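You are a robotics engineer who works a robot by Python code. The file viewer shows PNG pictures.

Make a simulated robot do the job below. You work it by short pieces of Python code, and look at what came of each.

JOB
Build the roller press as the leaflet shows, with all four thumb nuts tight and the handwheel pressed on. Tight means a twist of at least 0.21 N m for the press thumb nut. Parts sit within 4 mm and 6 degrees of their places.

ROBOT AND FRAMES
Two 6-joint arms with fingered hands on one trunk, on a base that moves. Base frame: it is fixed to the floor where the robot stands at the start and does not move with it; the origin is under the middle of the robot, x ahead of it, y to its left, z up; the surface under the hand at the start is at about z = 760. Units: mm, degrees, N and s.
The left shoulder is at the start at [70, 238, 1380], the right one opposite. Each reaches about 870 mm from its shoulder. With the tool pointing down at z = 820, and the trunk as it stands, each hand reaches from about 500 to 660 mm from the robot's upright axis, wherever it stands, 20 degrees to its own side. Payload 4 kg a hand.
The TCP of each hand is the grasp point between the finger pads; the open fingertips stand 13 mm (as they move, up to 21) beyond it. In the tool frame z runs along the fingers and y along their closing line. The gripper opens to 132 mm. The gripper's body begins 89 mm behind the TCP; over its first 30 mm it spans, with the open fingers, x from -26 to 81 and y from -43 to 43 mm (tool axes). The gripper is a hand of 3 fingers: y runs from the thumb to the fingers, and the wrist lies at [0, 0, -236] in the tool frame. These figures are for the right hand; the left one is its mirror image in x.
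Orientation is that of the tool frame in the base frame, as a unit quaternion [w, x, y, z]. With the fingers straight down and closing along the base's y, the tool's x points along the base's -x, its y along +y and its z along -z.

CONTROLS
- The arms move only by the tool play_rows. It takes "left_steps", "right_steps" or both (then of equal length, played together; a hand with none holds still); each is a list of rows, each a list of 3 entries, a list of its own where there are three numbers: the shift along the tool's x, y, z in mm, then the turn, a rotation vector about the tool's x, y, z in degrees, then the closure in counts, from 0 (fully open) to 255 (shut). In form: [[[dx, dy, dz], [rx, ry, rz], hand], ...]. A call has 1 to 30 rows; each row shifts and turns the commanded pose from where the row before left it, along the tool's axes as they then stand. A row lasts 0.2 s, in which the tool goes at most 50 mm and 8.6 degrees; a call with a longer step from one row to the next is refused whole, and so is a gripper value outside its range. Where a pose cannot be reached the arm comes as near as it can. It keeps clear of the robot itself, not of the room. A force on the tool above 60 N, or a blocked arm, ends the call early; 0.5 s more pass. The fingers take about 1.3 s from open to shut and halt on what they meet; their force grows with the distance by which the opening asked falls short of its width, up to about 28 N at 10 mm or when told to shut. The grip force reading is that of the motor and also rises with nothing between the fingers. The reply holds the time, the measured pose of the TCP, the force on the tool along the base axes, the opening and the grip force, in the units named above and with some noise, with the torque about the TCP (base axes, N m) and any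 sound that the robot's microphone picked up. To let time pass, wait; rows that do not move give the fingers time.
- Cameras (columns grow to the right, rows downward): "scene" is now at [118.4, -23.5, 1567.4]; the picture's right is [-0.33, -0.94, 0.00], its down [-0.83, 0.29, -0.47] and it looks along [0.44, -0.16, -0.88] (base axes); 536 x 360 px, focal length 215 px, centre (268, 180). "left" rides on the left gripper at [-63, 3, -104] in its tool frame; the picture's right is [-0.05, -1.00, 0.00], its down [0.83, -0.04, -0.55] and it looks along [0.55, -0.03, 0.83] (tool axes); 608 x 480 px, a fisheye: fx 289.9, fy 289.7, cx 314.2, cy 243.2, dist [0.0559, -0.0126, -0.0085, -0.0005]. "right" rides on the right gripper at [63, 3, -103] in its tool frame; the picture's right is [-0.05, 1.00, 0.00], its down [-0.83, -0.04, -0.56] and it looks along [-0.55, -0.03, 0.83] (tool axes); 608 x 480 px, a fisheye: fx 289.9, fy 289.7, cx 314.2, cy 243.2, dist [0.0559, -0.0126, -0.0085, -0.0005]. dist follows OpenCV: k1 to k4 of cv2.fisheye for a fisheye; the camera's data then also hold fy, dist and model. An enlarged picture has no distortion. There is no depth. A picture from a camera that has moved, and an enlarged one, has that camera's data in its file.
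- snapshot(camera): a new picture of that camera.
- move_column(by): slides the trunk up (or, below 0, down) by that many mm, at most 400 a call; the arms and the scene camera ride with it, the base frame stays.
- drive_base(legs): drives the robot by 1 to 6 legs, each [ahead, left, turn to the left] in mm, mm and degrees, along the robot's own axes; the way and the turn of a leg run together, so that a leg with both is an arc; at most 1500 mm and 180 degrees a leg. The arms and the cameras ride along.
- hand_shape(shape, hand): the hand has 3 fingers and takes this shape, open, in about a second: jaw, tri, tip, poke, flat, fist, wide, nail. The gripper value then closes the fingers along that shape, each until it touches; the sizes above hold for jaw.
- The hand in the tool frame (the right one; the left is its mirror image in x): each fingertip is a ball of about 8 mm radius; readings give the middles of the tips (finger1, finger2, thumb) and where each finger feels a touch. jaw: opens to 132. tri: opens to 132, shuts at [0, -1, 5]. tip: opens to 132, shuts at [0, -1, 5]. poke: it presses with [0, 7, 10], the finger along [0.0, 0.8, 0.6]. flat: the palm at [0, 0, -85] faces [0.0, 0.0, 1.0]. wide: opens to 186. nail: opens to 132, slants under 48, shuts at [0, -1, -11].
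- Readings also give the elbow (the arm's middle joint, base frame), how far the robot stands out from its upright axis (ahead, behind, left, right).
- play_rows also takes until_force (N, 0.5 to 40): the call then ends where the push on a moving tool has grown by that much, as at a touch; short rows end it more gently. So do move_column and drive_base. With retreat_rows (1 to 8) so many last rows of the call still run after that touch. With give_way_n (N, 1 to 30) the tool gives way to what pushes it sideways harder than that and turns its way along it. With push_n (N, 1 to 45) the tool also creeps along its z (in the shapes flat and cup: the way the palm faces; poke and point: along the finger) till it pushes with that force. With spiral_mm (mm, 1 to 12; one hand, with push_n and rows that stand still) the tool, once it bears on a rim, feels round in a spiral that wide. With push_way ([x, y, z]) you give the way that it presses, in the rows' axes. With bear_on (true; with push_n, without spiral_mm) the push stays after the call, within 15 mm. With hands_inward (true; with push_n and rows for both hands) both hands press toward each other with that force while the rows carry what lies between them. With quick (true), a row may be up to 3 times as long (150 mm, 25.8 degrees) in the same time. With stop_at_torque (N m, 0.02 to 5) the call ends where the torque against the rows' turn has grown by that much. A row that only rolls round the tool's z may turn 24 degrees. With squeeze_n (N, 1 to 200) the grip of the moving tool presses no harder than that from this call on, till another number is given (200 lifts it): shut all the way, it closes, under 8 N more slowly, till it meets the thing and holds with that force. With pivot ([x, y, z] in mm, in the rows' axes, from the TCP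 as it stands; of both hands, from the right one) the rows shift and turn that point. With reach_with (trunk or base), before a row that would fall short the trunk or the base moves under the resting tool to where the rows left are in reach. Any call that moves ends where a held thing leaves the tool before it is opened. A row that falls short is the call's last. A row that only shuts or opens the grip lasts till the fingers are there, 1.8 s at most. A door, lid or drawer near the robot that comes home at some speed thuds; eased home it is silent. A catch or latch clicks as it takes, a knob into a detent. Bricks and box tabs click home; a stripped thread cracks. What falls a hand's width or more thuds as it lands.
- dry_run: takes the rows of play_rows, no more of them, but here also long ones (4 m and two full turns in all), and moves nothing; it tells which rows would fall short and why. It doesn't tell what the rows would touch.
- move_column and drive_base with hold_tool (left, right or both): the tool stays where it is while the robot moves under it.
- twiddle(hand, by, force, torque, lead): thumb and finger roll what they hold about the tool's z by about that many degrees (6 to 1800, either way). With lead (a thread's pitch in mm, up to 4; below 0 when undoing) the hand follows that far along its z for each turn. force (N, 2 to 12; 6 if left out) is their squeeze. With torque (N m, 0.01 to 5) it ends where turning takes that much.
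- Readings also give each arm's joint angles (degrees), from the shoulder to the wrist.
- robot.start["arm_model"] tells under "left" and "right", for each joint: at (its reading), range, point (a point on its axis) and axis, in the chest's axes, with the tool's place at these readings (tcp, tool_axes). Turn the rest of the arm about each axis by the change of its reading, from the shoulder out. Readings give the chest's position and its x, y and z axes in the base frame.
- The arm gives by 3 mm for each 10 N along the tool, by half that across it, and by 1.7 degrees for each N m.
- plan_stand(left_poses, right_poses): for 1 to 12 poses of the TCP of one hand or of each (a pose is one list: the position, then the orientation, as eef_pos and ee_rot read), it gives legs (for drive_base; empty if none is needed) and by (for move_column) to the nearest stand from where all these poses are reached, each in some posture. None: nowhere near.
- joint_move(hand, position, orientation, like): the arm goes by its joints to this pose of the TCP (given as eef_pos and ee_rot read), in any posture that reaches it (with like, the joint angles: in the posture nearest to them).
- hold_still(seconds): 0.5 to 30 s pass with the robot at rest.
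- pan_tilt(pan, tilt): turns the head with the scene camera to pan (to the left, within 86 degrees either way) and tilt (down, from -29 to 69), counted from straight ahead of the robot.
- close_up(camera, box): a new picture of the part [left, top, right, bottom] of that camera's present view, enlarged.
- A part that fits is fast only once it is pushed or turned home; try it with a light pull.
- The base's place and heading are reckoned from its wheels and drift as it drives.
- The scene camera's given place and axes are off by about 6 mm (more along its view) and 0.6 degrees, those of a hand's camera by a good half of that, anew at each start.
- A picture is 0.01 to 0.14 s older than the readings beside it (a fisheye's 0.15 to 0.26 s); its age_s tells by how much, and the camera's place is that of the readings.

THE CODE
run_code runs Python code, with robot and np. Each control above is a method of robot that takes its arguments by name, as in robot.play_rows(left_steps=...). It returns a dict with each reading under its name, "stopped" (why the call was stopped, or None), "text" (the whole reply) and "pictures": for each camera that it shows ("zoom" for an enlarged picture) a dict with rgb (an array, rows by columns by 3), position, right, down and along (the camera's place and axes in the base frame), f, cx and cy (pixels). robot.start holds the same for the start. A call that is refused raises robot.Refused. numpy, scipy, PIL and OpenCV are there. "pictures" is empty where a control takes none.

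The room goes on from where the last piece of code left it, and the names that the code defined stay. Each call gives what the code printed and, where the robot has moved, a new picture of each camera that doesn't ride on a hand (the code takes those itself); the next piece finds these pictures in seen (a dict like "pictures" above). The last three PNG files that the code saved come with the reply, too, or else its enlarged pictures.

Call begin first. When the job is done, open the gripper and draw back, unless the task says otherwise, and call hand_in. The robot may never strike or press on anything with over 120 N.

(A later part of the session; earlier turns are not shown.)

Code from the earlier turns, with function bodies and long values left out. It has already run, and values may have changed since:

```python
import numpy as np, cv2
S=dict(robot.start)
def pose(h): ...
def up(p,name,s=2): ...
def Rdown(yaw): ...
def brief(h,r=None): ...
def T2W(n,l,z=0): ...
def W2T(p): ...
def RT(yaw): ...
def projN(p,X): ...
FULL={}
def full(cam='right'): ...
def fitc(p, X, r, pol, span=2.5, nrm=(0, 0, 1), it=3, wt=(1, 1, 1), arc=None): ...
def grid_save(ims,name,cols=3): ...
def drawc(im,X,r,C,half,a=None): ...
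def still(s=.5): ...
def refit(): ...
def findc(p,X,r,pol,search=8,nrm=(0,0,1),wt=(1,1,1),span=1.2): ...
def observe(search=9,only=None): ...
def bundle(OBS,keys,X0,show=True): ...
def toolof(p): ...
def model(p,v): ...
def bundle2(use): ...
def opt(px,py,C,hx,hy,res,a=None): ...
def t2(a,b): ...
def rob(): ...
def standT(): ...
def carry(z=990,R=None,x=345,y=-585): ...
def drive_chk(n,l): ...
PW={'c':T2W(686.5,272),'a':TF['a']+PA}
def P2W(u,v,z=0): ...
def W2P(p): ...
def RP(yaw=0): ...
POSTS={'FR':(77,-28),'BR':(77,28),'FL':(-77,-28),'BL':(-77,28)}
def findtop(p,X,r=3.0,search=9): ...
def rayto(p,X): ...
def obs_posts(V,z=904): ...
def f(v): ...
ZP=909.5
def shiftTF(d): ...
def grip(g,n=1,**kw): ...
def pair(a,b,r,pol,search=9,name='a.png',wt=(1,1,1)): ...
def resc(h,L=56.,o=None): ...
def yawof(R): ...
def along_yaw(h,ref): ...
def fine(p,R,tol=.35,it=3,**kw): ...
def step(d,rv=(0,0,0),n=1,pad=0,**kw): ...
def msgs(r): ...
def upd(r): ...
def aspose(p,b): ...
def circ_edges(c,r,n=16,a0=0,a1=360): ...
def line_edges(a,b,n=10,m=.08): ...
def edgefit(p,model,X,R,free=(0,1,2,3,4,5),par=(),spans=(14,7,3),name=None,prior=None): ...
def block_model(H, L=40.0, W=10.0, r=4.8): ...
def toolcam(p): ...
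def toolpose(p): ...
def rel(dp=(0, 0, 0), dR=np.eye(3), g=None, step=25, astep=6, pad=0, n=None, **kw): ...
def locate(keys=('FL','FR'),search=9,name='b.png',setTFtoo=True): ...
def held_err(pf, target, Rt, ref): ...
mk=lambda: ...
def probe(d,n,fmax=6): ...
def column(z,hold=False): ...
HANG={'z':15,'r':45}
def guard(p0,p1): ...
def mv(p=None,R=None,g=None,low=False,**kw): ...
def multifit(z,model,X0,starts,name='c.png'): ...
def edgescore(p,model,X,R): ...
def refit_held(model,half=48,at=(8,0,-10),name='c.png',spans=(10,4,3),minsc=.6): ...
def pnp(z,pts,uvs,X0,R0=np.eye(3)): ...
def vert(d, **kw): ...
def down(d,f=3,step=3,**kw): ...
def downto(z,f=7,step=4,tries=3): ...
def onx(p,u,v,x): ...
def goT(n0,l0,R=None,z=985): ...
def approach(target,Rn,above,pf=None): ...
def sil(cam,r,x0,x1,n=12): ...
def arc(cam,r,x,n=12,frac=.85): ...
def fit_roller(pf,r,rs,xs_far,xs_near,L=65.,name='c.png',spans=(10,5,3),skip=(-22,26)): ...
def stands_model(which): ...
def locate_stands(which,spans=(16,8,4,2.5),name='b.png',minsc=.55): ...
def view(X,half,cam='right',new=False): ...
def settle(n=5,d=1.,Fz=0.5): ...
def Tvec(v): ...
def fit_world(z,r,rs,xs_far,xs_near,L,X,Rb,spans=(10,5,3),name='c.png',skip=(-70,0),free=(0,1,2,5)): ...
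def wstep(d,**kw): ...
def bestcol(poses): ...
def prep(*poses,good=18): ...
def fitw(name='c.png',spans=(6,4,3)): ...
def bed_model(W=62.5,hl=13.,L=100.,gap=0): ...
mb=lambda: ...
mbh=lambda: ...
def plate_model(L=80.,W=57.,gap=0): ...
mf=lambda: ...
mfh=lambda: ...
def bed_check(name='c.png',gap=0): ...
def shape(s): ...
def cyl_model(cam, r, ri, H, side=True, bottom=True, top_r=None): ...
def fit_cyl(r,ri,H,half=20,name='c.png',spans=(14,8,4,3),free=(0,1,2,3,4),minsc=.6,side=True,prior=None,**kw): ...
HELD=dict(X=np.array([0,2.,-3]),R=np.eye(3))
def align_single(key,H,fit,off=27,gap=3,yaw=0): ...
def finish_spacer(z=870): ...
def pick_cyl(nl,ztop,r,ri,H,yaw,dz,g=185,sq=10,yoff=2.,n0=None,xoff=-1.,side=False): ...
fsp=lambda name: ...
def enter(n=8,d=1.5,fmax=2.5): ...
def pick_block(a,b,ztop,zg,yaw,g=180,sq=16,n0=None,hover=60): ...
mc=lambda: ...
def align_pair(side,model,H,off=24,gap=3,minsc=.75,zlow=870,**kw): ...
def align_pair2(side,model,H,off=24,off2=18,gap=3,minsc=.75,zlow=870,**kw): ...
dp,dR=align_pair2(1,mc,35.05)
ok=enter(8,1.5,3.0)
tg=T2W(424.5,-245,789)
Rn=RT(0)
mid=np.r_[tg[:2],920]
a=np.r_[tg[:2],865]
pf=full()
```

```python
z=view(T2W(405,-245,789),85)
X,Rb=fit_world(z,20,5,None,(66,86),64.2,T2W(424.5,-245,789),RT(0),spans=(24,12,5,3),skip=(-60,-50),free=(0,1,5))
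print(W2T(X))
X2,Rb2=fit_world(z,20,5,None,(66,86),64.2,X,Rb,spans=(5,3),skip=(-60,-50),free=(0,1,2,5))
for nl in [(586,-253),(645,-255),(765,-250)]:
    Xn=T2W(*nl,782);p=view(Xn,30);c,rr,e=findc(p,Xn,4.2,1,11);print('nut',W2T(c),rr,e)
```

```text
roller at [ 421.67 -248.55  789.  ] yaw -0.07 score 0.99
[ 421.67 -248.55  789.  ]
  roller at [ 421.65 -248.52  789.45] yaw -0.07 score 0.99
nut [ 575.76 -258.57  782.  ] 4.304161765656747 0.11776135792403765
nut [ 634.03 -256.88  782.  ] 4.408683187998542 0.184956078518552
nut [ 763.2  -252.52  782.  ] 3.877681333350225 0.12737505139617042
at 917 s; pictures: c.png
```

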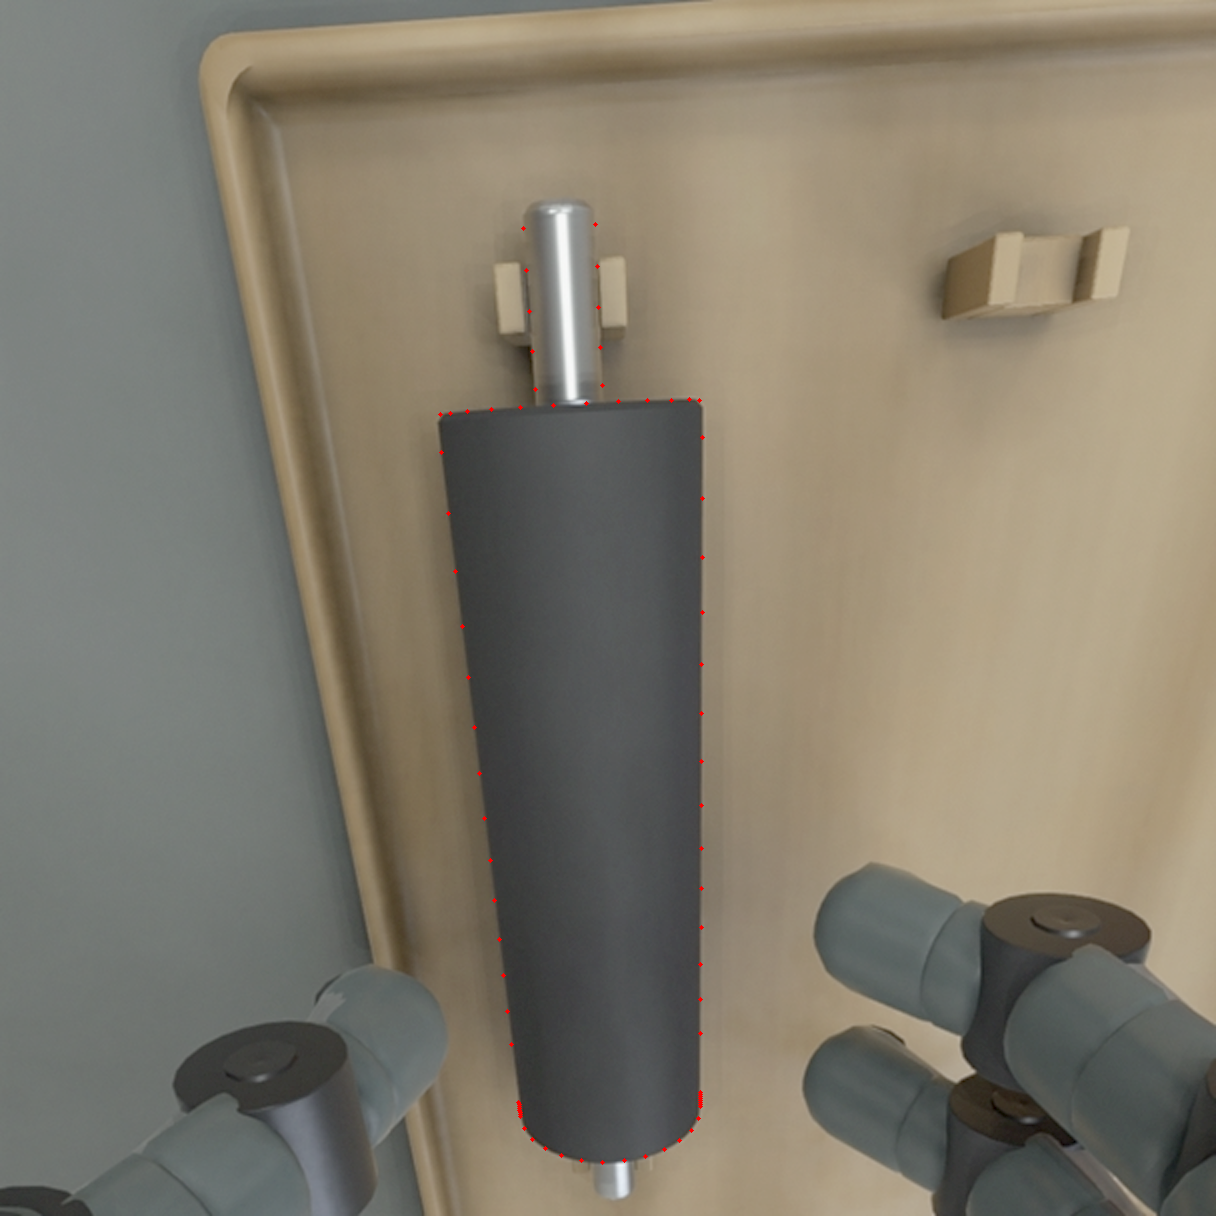

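```python
NUTS={'n1':(569.7,-118),'n2':(578.6,-255),'n3':(636.8,-253.4),'n4':(766,-249)}
X=X2;Rn=Rdown(yawof(Rb2))
print(yawof(Rb2),yawof(RT(0)),Rn.round(3))
shiftTF(X-T2W(424.5,-245,X[2]))
grip(153);approach(X-Rn@[0,0.5,0],Rn,36);still();pf=full()
down(34,4,4)
print(S.get('right_touch'))
if not S['stopped']:
    grip(255,n=2,squeeze_n=26);still();print(S.get('right_touch'))
    vert(-20,step=5);vert(-50);still();brief('right')
    HELD.update(X=np.array([0,1.5,2.]),R=np.eye(3));pf=full()
    z=view(toolpose(pf)[0]+toolpose(pf)[1]@[15,0,0],85)
    fit_roller(z,20,5,None,(66,86),L=64.2,spans=(20,10,5,3))
up(pf,'a.png',2)
```

```text
-21.117048858754483 -21.04543535031669 [[-0.93  0.36  0.  ]
 [ 0.36  0.93  0.  ]
 [ 0.    0.   -1.  ]]
grip 153 w 51.5 gf 0.1 tips [[12.4, 34.1, 5.3], [-12.3, 34.3, 4.3], [0.8, -34.4, 4.5]]
right t 921.8 pos [ 305.2 -371.5  790. ] yaw -20.7 z [0.002, -0.002, -1.0] F [1.1, 1.2, -0.9] T [0.03, 0.01, -0.01] w 51.5 gf 0.1 stop None
None
grip 255 w 33.8 gf 25.7 tips [[12.4, 24.9, 5.5], [-11.8, 24.9, 5.3], [0.4, -25.0, 4.7]]
[[11.6, 19.3, 4.4], [-10.8, 20.0, 3.7], [-0.1, -19.2, 2.6]]
right t 927.9 pos [ 304.2 -370.6  860.3] yaw -20.7 z [0.002, -0.002, -1.0] F [-0.2, 0.0, -2.9] T [-0.02, -0.02, -0.02] w 33.8 gf 26.0 stop None
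  roller [0.98 1.03 0.8 ] [-0.   -0.59  0.23] 0.03 score 1.00
at 928 s; pictures: scene, c.png, a.png
```

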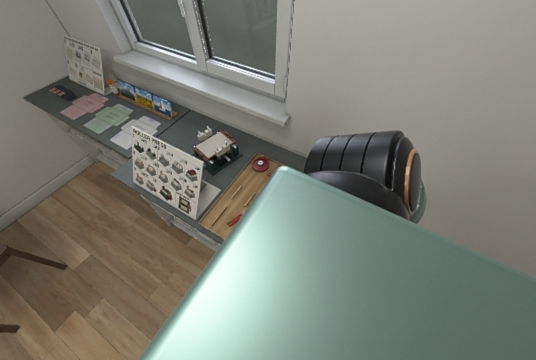

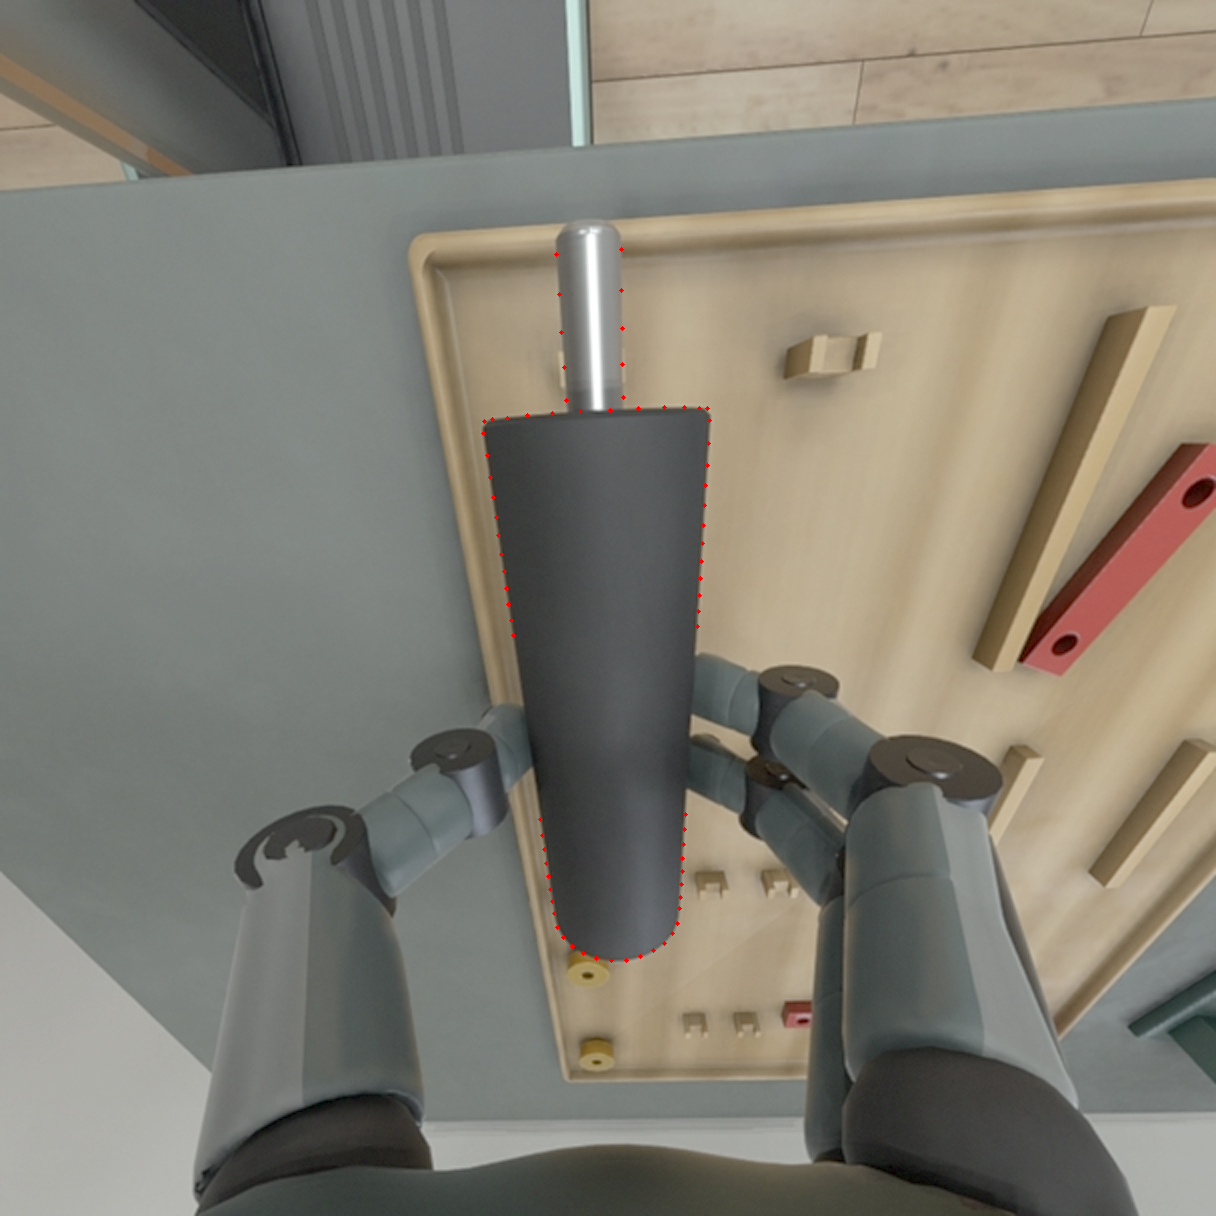

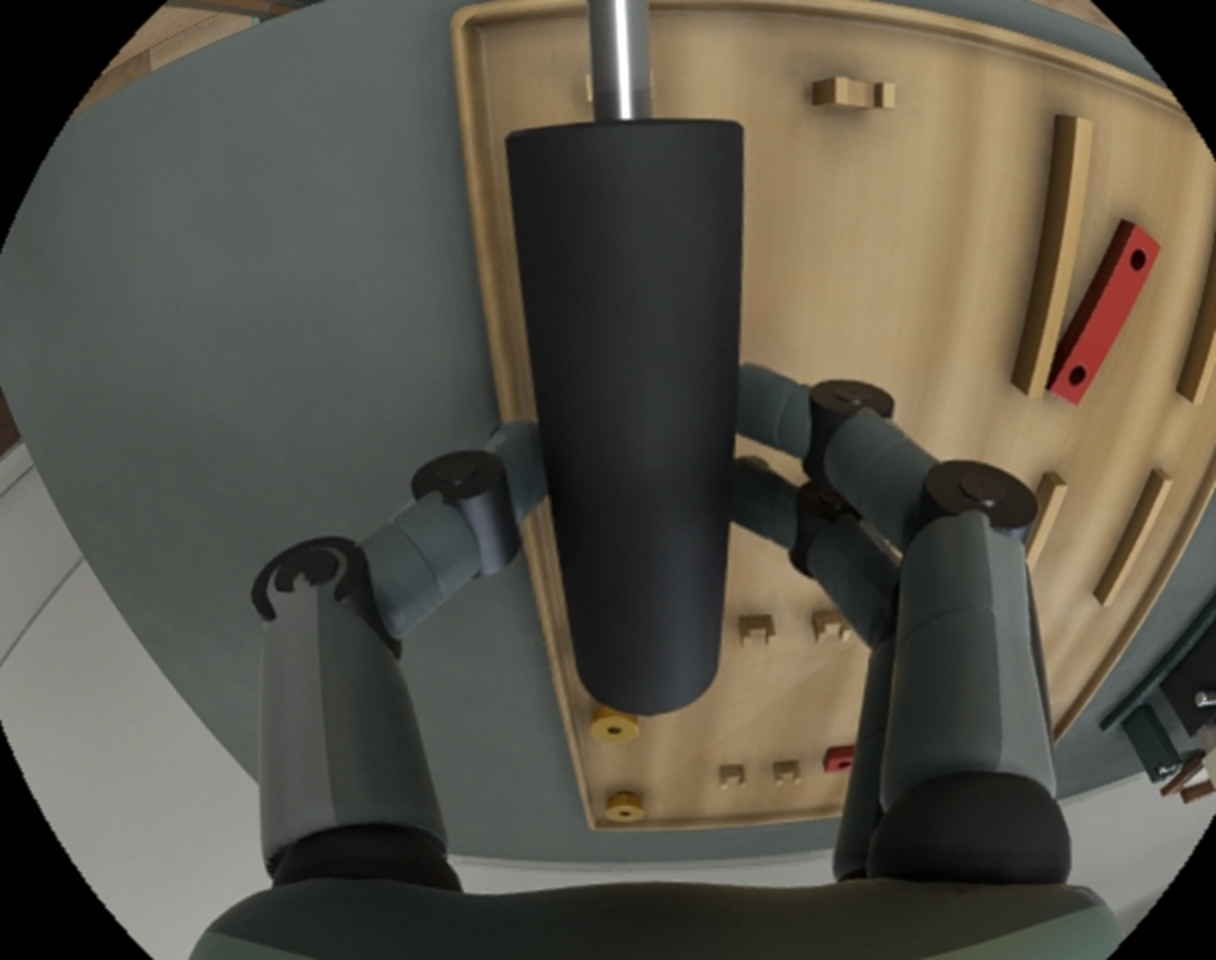

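```python
HANG.update(z=24,r=95)
goT(95,-130,RT(-50))
Rn=RP(-90);a=P2W(0,0,950);b=P2W(0,0,872)
mv(np.r_[pose('right')[0][:2],985],Rn,quiet=True);prep((a,Rn),(b,Rn));mv(np.r_[a[:2],975],Rn,quiet=True);mv(a,Rn);still()
pf=locate(('FL','BL','FR','BR'),search=10)
z=view(toolpose(pf)[0]+toolpose(pf)[1]@[15,0,0],85)
fit_roller(z,20,5,None,(66,86),L=64.2,spans=(8,4,3))
up(pf,'a.png',2)
```

```text
right t 930.6 pos [ 549.1 -348.6  983.2] yaw -71.4 z [-0.001, -0.002, -1.0] F [0.5, 0.1, -3.8] T [-0.03, 0.03, 0.04] w 33.8 gf 25.9 stop None
stand [  98.94 -131.61] 89.5 t 933.5 None
right t 939.2 pos [732.4  11.2 950.7] yaw -126.3 z [0.0, 0.0, -1.0] F [-0.5, 0.4, -3.4] T [-0.02, -0.02, 0.02] w 33.8 gf 25.8 stop None
  doubtful FR 3.1 0.07
  press moved by [-1.22  1.86] yaw -1.63 post top z 907.3
  roller [1.14 0.88 0.43] [-0.    0.36  0.06] 0.18 score 1.00
at 940 s; pictures: scene, b.png, c.png, a.png
```

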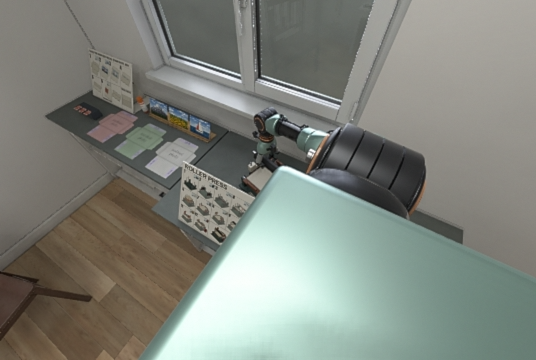

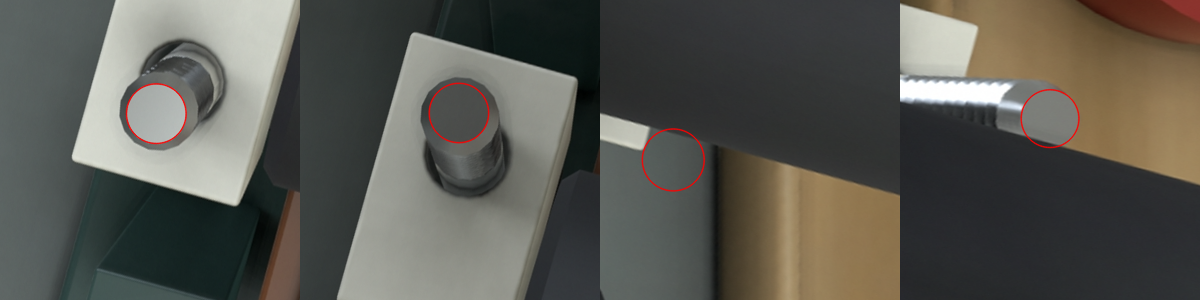

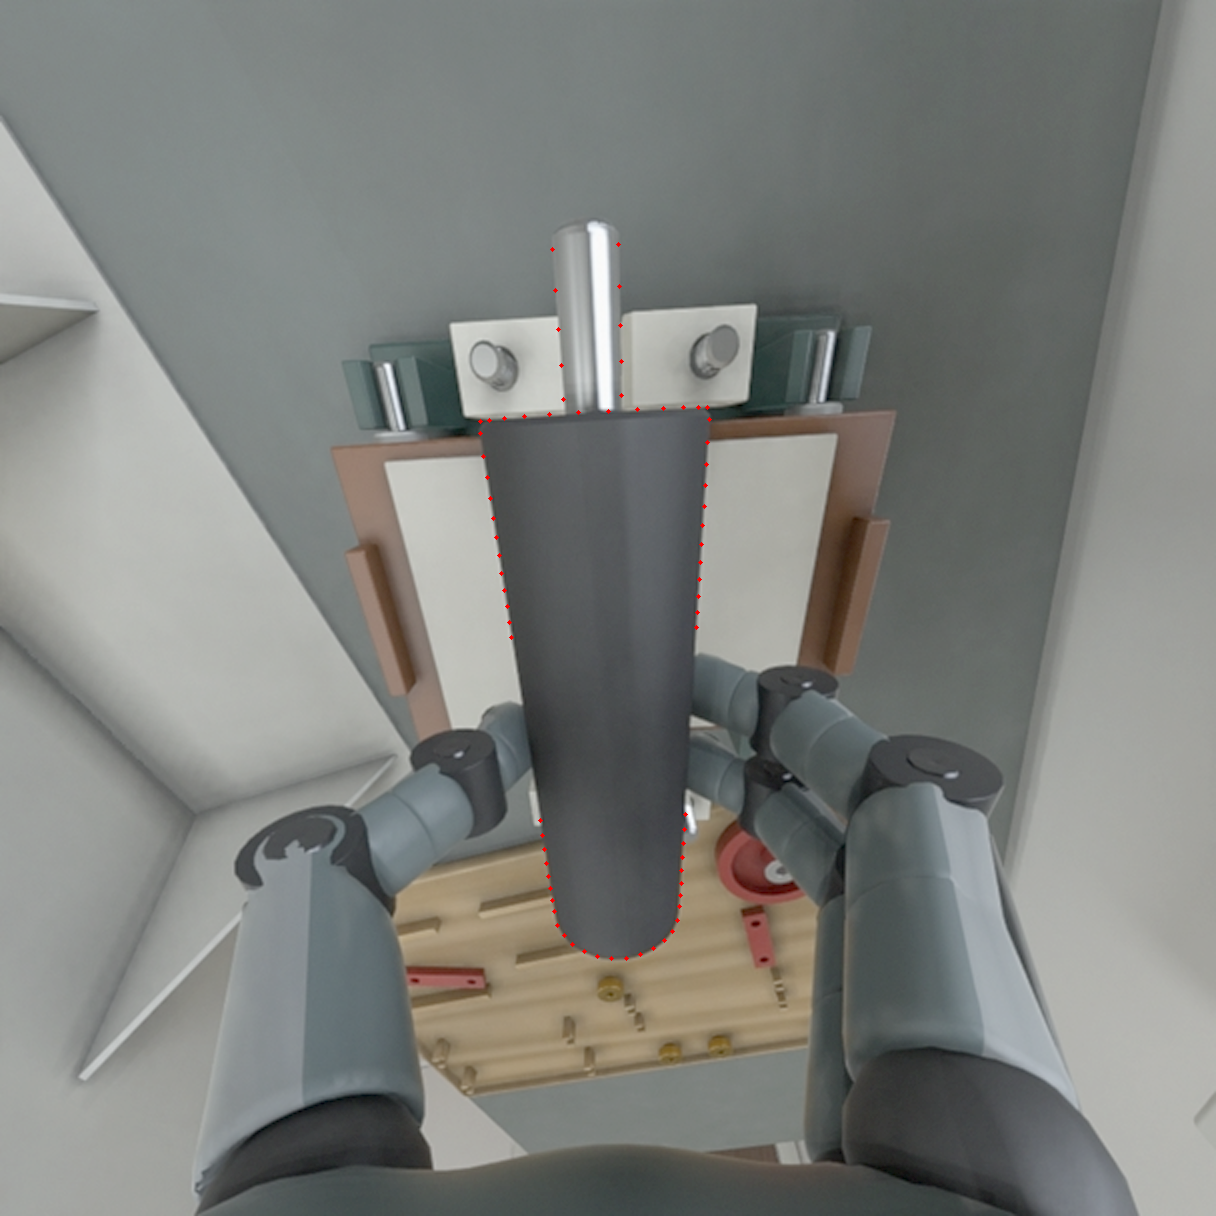

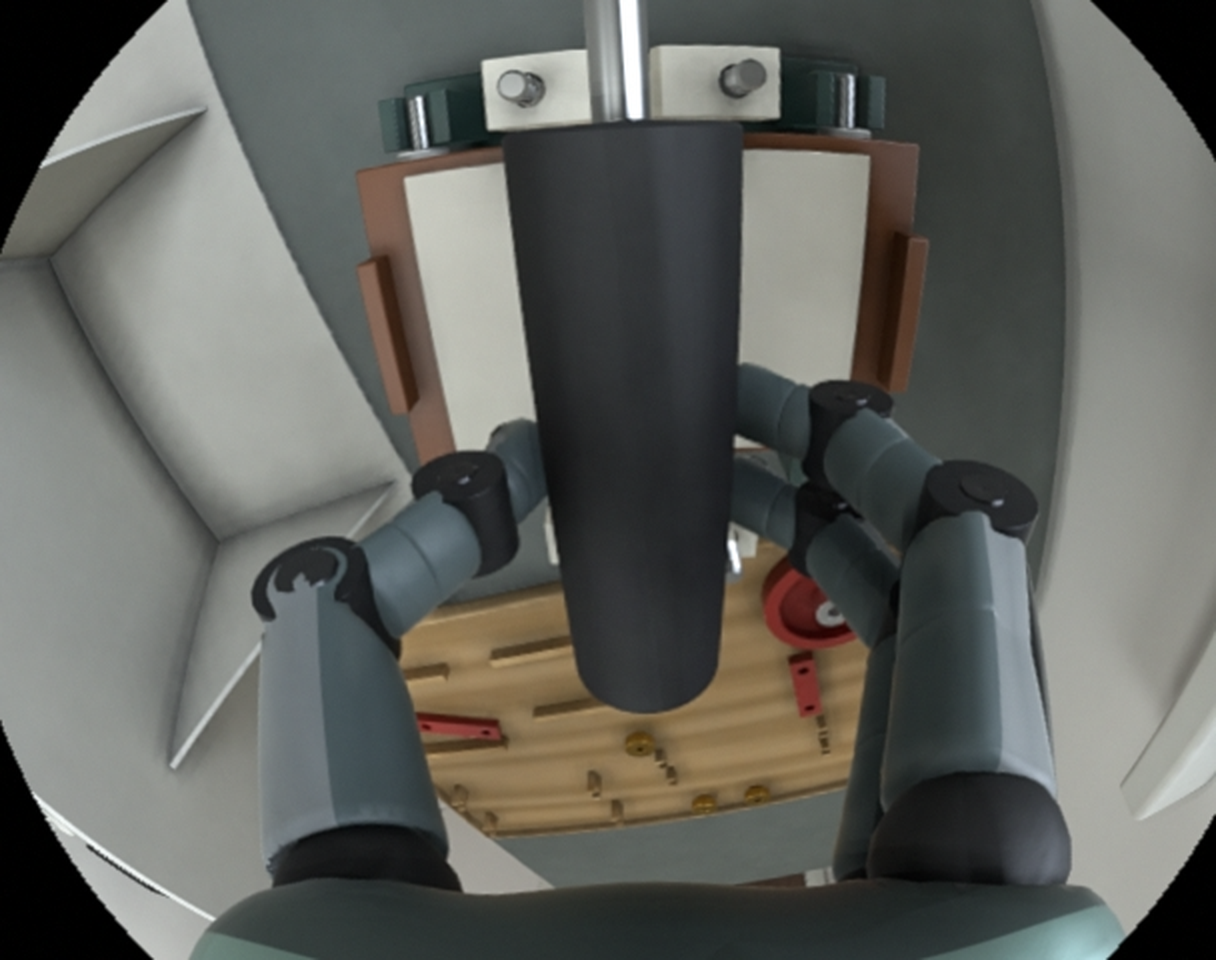

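```python
pf=locate(('FL','BL','BR'),search=6)
def rfit():
    z=view(toolpose(FULL['right'])[0]+toolpose(FULL['right'])[1]@[15,0,0],85)
    return fit_roller(z,20,5,None,(66,86),L=64.2,spans=(6,4,3))
rfit()
dp,dR=held_err(pf,P2W(0,0,PW['z']+4),RP(-90),(0,0,0));rel(dp,dR,step=12);still()
pf=full()
for k in ('FL','BL','FR','BR'):
    X=P2W(*POSTS[k],PW['z']);p=view(X,17)
    if p is None: continue
    c,rr,sc=findtop(p,X,2.93,5);print(k,W2P(c),rr,sc)
rfit();t,Rt=toolpose(pf);print('roller centre',W2P(t+Rt@HELD['X']),'axis',Rt@HELD['R'][:,0],RP(-90)[:,0])
up(pf,'a.png',2)
```

```text
press moved by [0.85 1.61] yaw 1.41 post top z 908.9
  roller [1.15 0.86 0.37] [-0.    0.38  0.08] 0.07 score 1.00
  step [ 0.59  2.13 39.21] turn [-0.08 -0.39  0.04]
FL [-75.84 -28.55 908.92] 3.002114854292632 0.7131134271621704
BL [-75.8   28.07 908.92] 3.001980762030722 0.3369526267051697
FR [ 78.48 -28.29 908.92] 2.9645306862769014 0.7377098798751831
BR [ 78.38  27.75 908.92] 2.947653488454306 0.6092696189880371
  roller [1.91 0.78 0.18] [-0.    0.07  0.1 ] 0.23 score 0.99
roller centre [  0.8   -0.59 913.1 ] axis [ 0.59  0.8  -0.01] [0.59 0.8  0.  ]
at 941 s; pictures: scene, b.png, c.png, a.png
```

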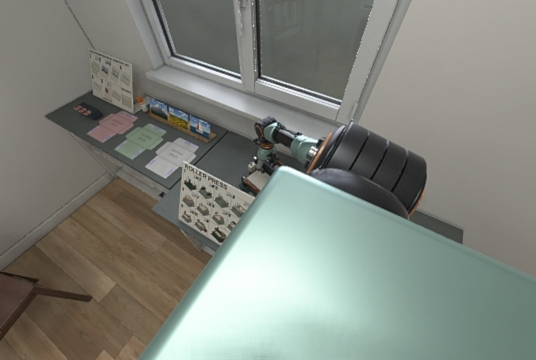

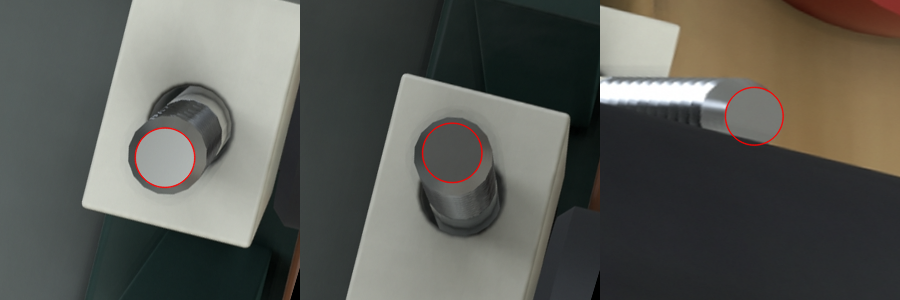

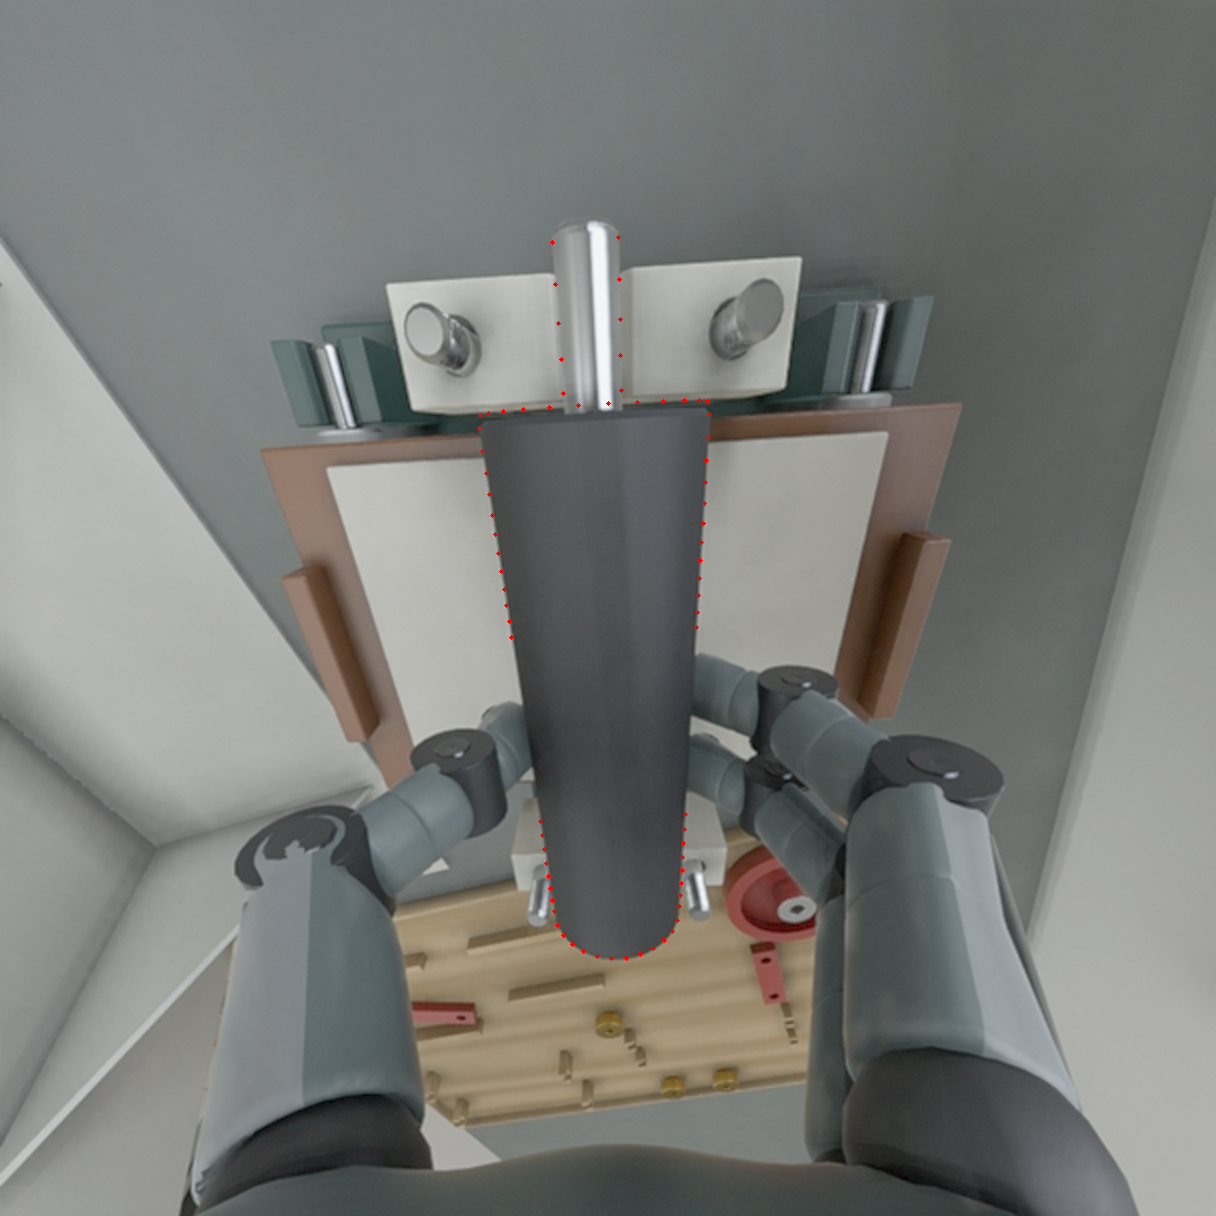

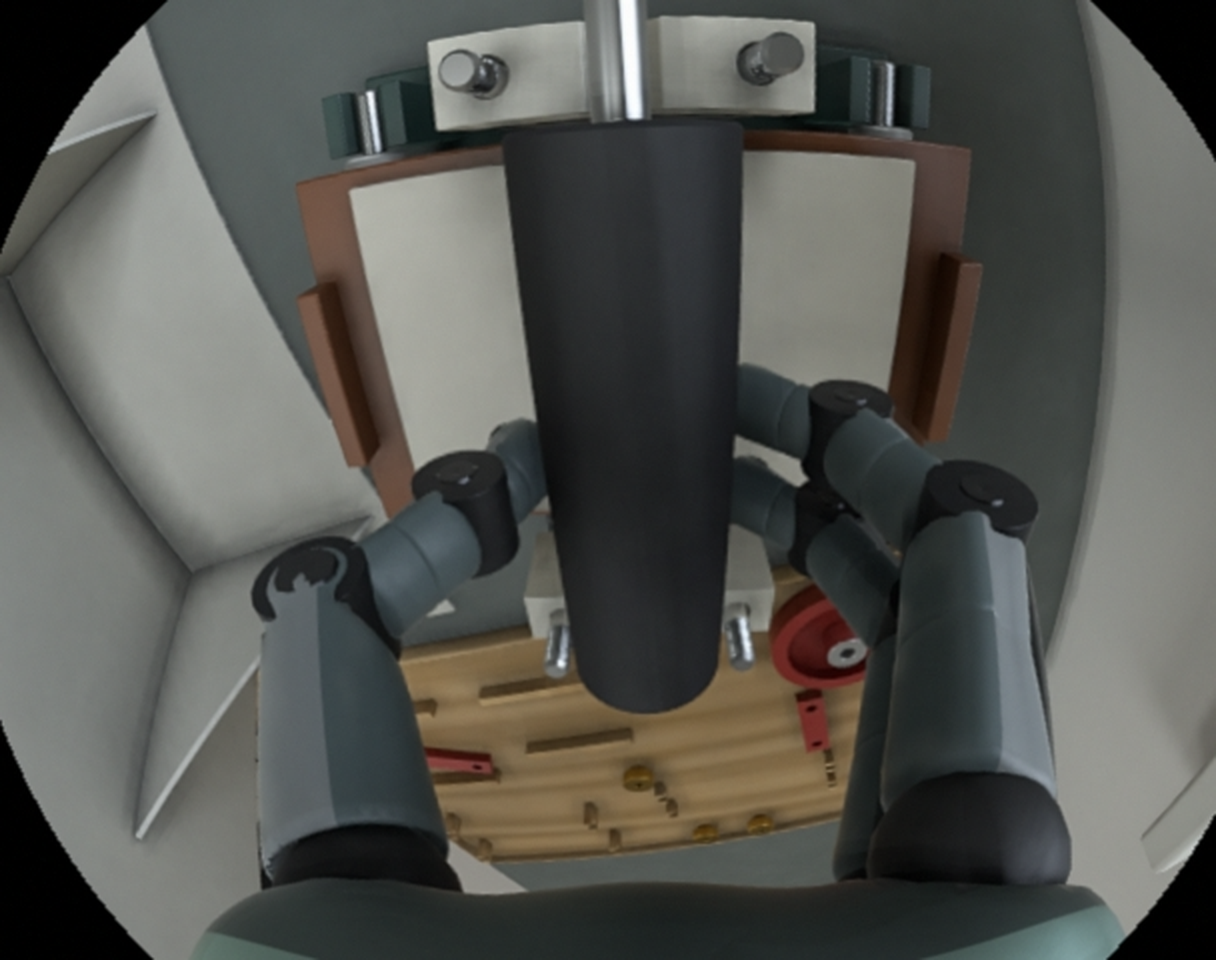

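```python
HELD['X']=np.array([1.15,.86,.37])
rel(pose('right')[1].T@(P2W(-.2,.3,0)-P2W(0,0,0)))
down(22,3,3)
if not S['stopped']:
    still();print(S['right_mean force']);down(14,3,2)
    if not S['stopped']: settle(8,1.0,-0.5)
pf=full();up(pf,'a.png',2)
```

```text
right t 944.0 pos [732.5   9.2 889.1] yaw -126.3 z [-0.005, -0.007, -1.0] F [-0.1, 0.0, -3.2] T [-0.04, 0.03, -0.01] w 33.7 gf 26.2 stop None
[-0.12, 0.11, -3.8]
right t 946.2 pos [732.8   9.9 875.9] yaw -126.4 z [-0.005, -0.007, -1.0] F [-0.2, 0.8, -2.9] T [-0.01, 0.01, -0.01] w 33.6 gf 26.1 stop None
z 875.7 [-0.33, -0.51, 0.02] [-0.03, -0.02, 0.0]
at 947 s; pictures: scene, a.png
```

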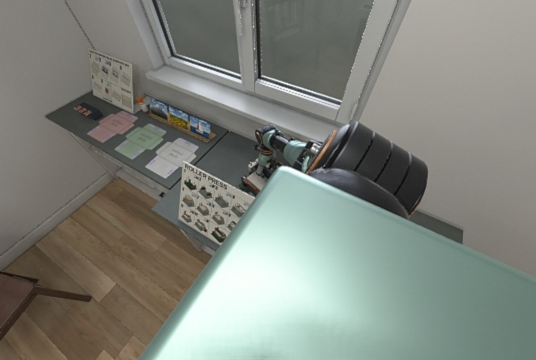

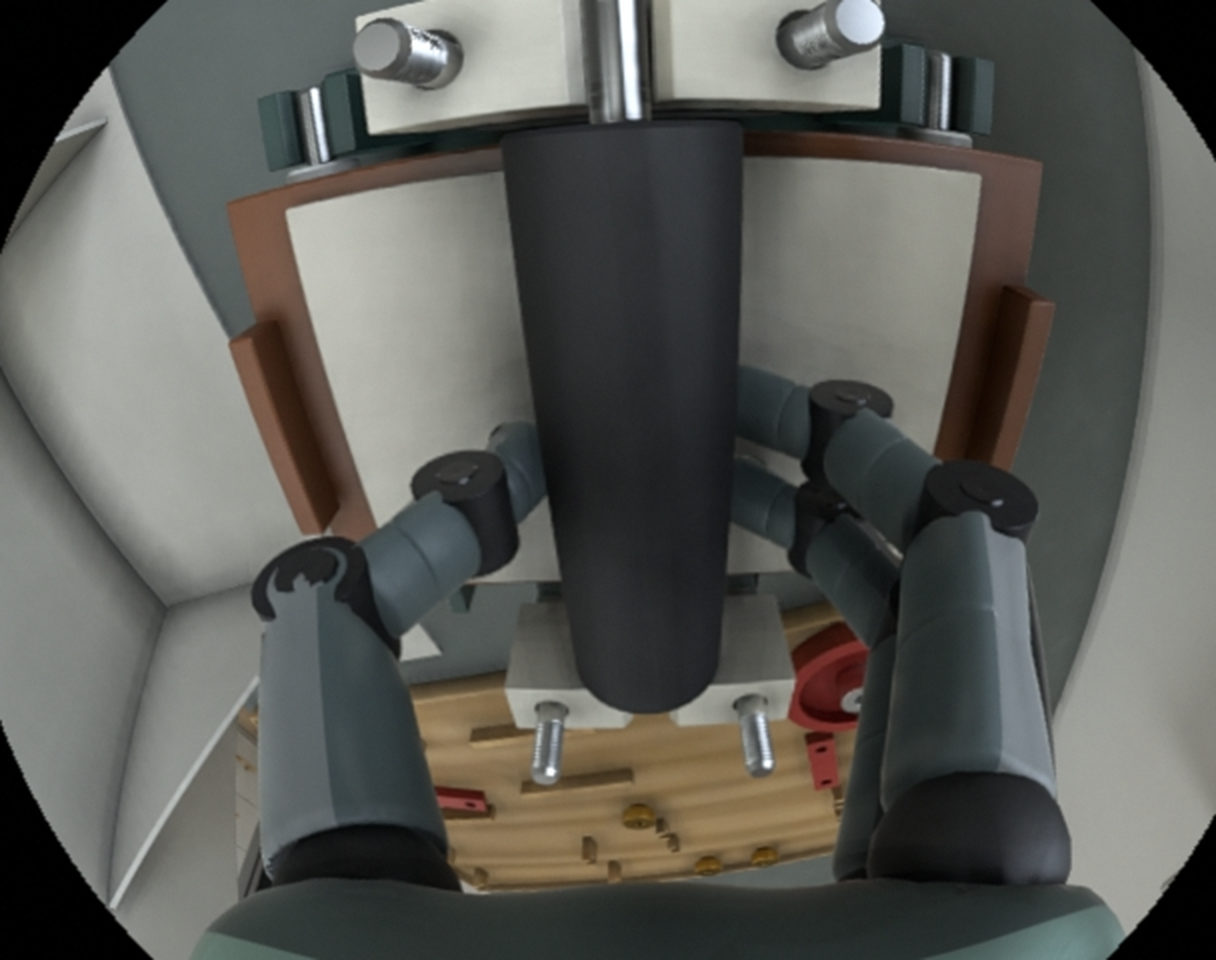

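```python
settle(1,1.0,5);vert(-1,pad=1)
grip(150,n=2);vert(-75);still()
pf=locate(('FL','BL','FR','BR'),search=5);up(pf,'a.png',2)
z=view(P2W(-15,0,875),85)
X,Rb=fit_world(z,20,5,None,(66,86),64.2,P2W(0,0,875),RP(-90),spans=(8,5,3),skip=(-60,-50),free=(0,1,2,4,5))
print(W2P(X),Rb[:,0])
```

```text
z 875.7 [-0.75, -0.38, 0.89] [-0.03, 0.05, 0.02]
grip 150 w 53.2 gf 0.0 tips [[11.7, 33.9, 4.3], [-12.8, 35.2, 5.1], [-0.3, -36.1, 4.1]]
  press moved by [0.11 0.07] yaw 0.07 post top z 907.9
  roller at [687.93 266.67 875.88] yaw -105.20 score 1.00
[  0.24  -0.3  875.88] [ 0.59  0.8  -0.01]
at 952 s; pictures: scene, b.png, a.png, c.png
```

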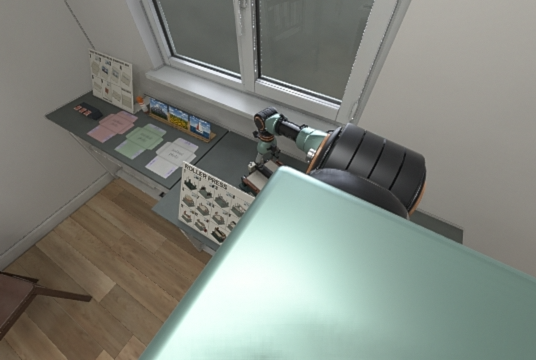

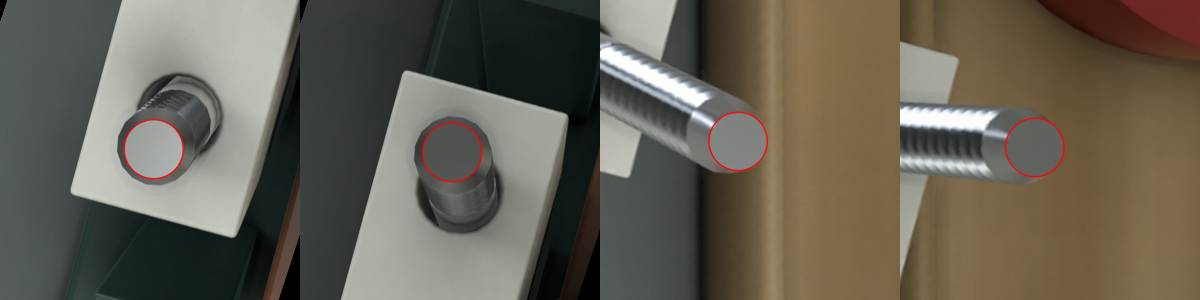

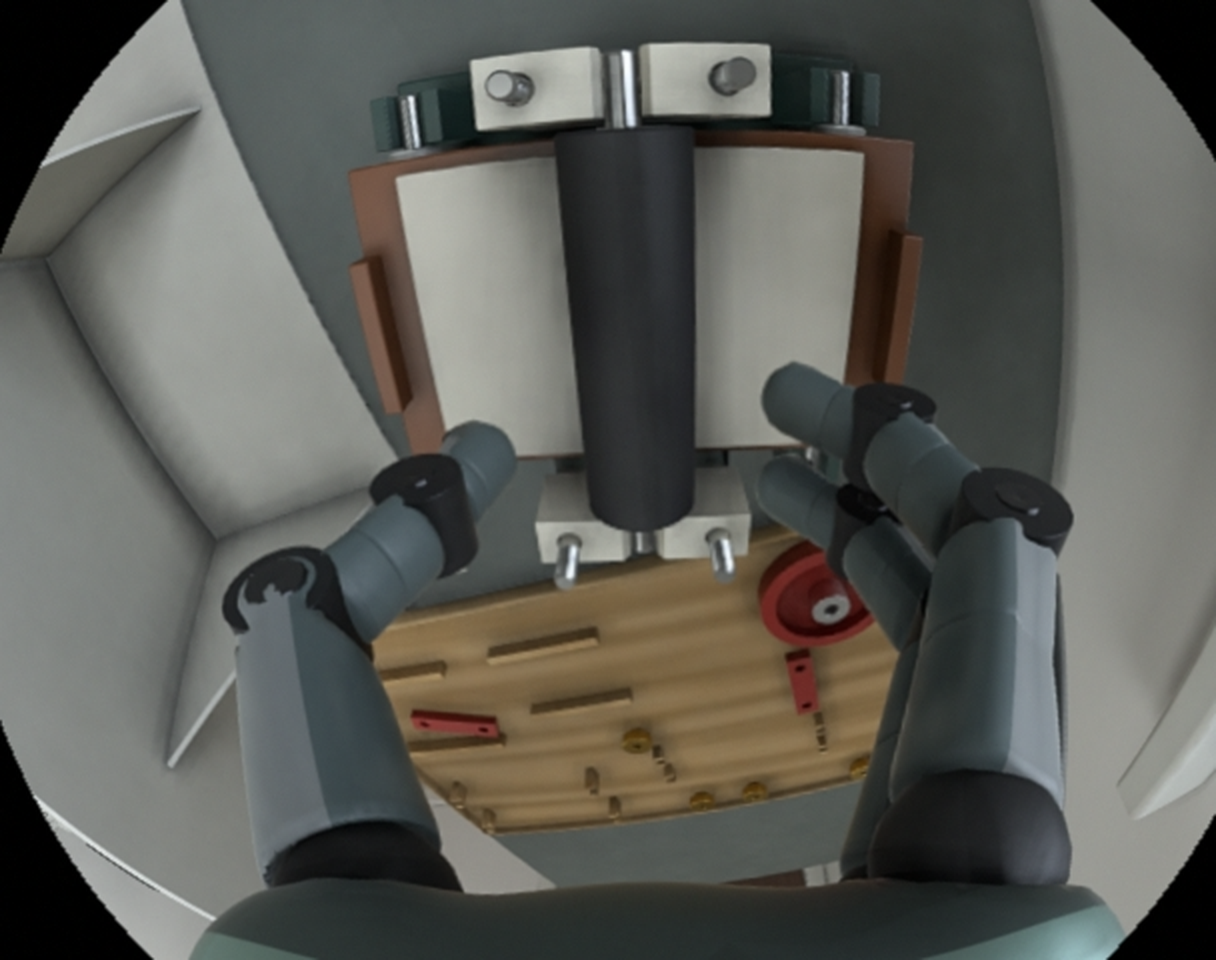

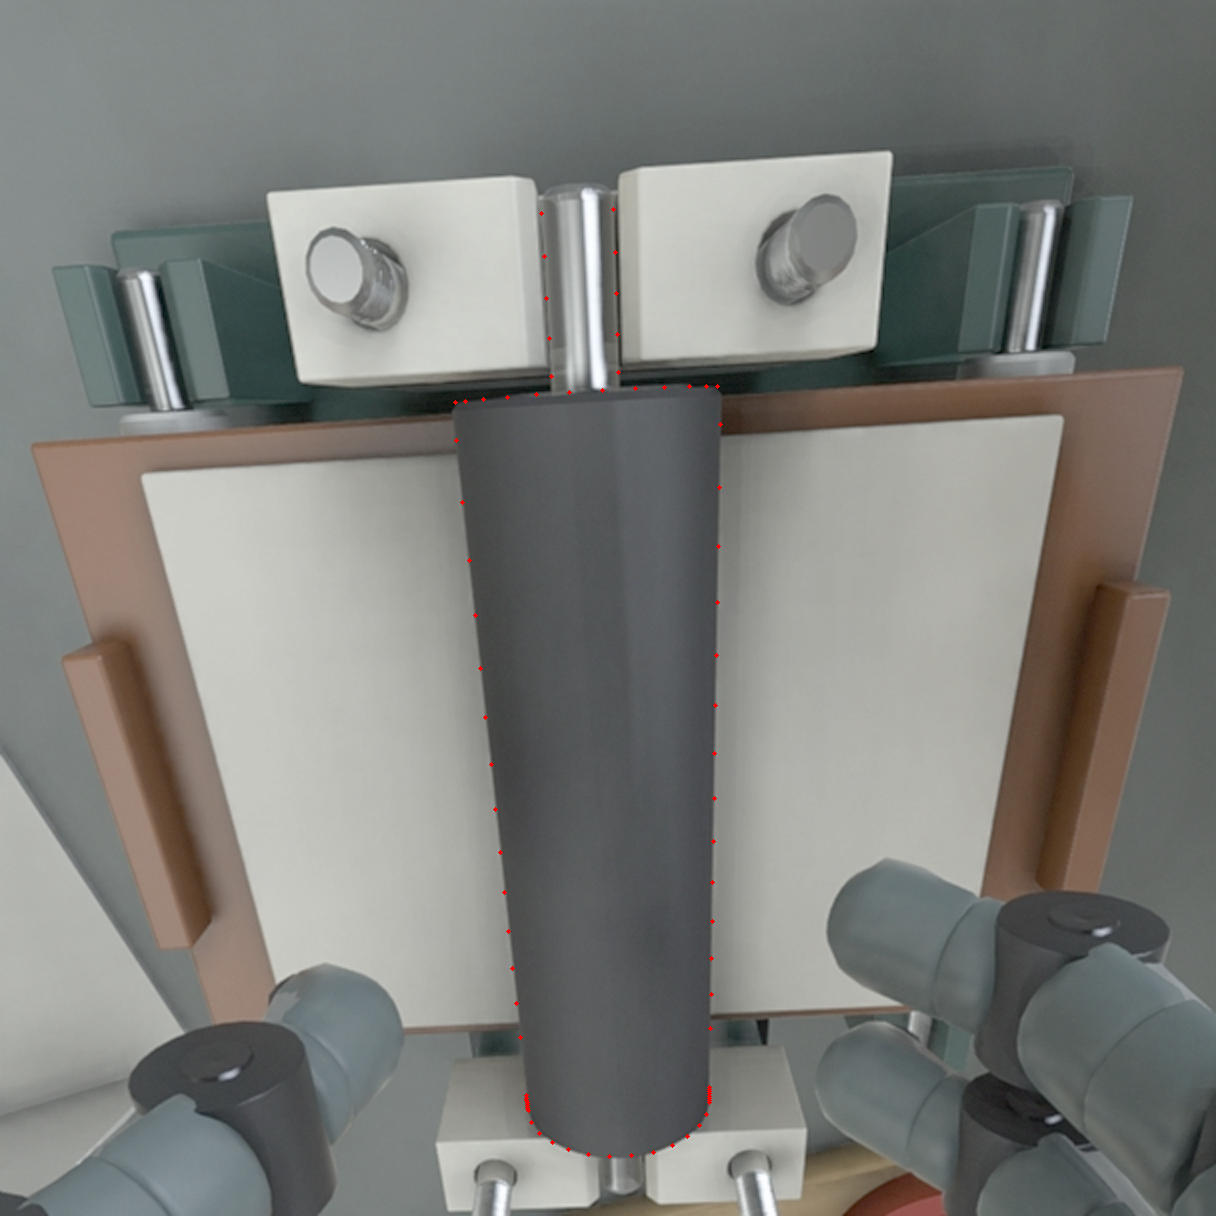

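```python
print(mc.__closure__ and [c.cell_contents for c in mc.__closure__])
HANG.update(z=15,r=45)
a_,b_=(723.8,-58.8),(723.7,-114.7)
goT(85,-86-340,RT(-90))
shape('nail');grip(190)
A=T2W(*a_,774);B=T2W(*b_,774);c=(A+B)/2;R=RT(-90);hv=np.r_[c[:2],774+45];mid=np.r_[c[:2],900]
prep((mid,R),good=8);mv(mid,R,quiet=True);prep((hv,R),(np.r_[c[:2],762],R));mv(hv,R);still()
h=resc(pair(A,B,4.8,1,11,name='b.png'));print(W2T((h[0]+h[1])/2));up(FULL['right'],'a.png',2)
```

```text
None
right t 953.6 pos [733.5   8.6 984.9] yaw -126.4 z [-0.003, -0.008, -1.0] F [-0.3, 0.0, -0.4] T [0.02, 0.01, -0.02] w 53.5 gf 0.1 stop None
right t 954.7 pos [710.1 -40.1 984.2] yaw -111.1 z [-0.002, 0.003, -1.0] F [0.0, 0.0, -0.3] T [0.02, 0.0, -0.02] w 53.5 gf 0.1 stop None
stand [  85.55 -424.14] 89.6 t 956.9 None
nail 130.1 [[12.0, 70.9, 4.9], [-11.6, 73.0, 5.3], [0.5, -73.3, 4.7]]
grip 190 w 34.1 gf 0.0 tips [[11.8, 25.0, -11.3], [-12.6, 25.1, -10.8], [-0.7, -25.7, -12.0]]
  trunk (np.float64(18.395131266236923), 1380) now -99
right t 965.5 pos [ 640.6 -331.9  820.4] yaw -111.3 z [-0.002, -0.001, -1.0] F [0.4, -0.1, -1.1] T [-0.01, 0.0, 0.0] w 34.1 gf 0.1 stop None
  hole [724.8  -60.47 774.  ] 4.91 0.039
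  hole [ 724.74 -117.13  774.  ] 4.76 0.038
  spacing 56.66
[724.79 -88.06 775.76]
at 966 s; pictures: scene, b.png, a.png
```

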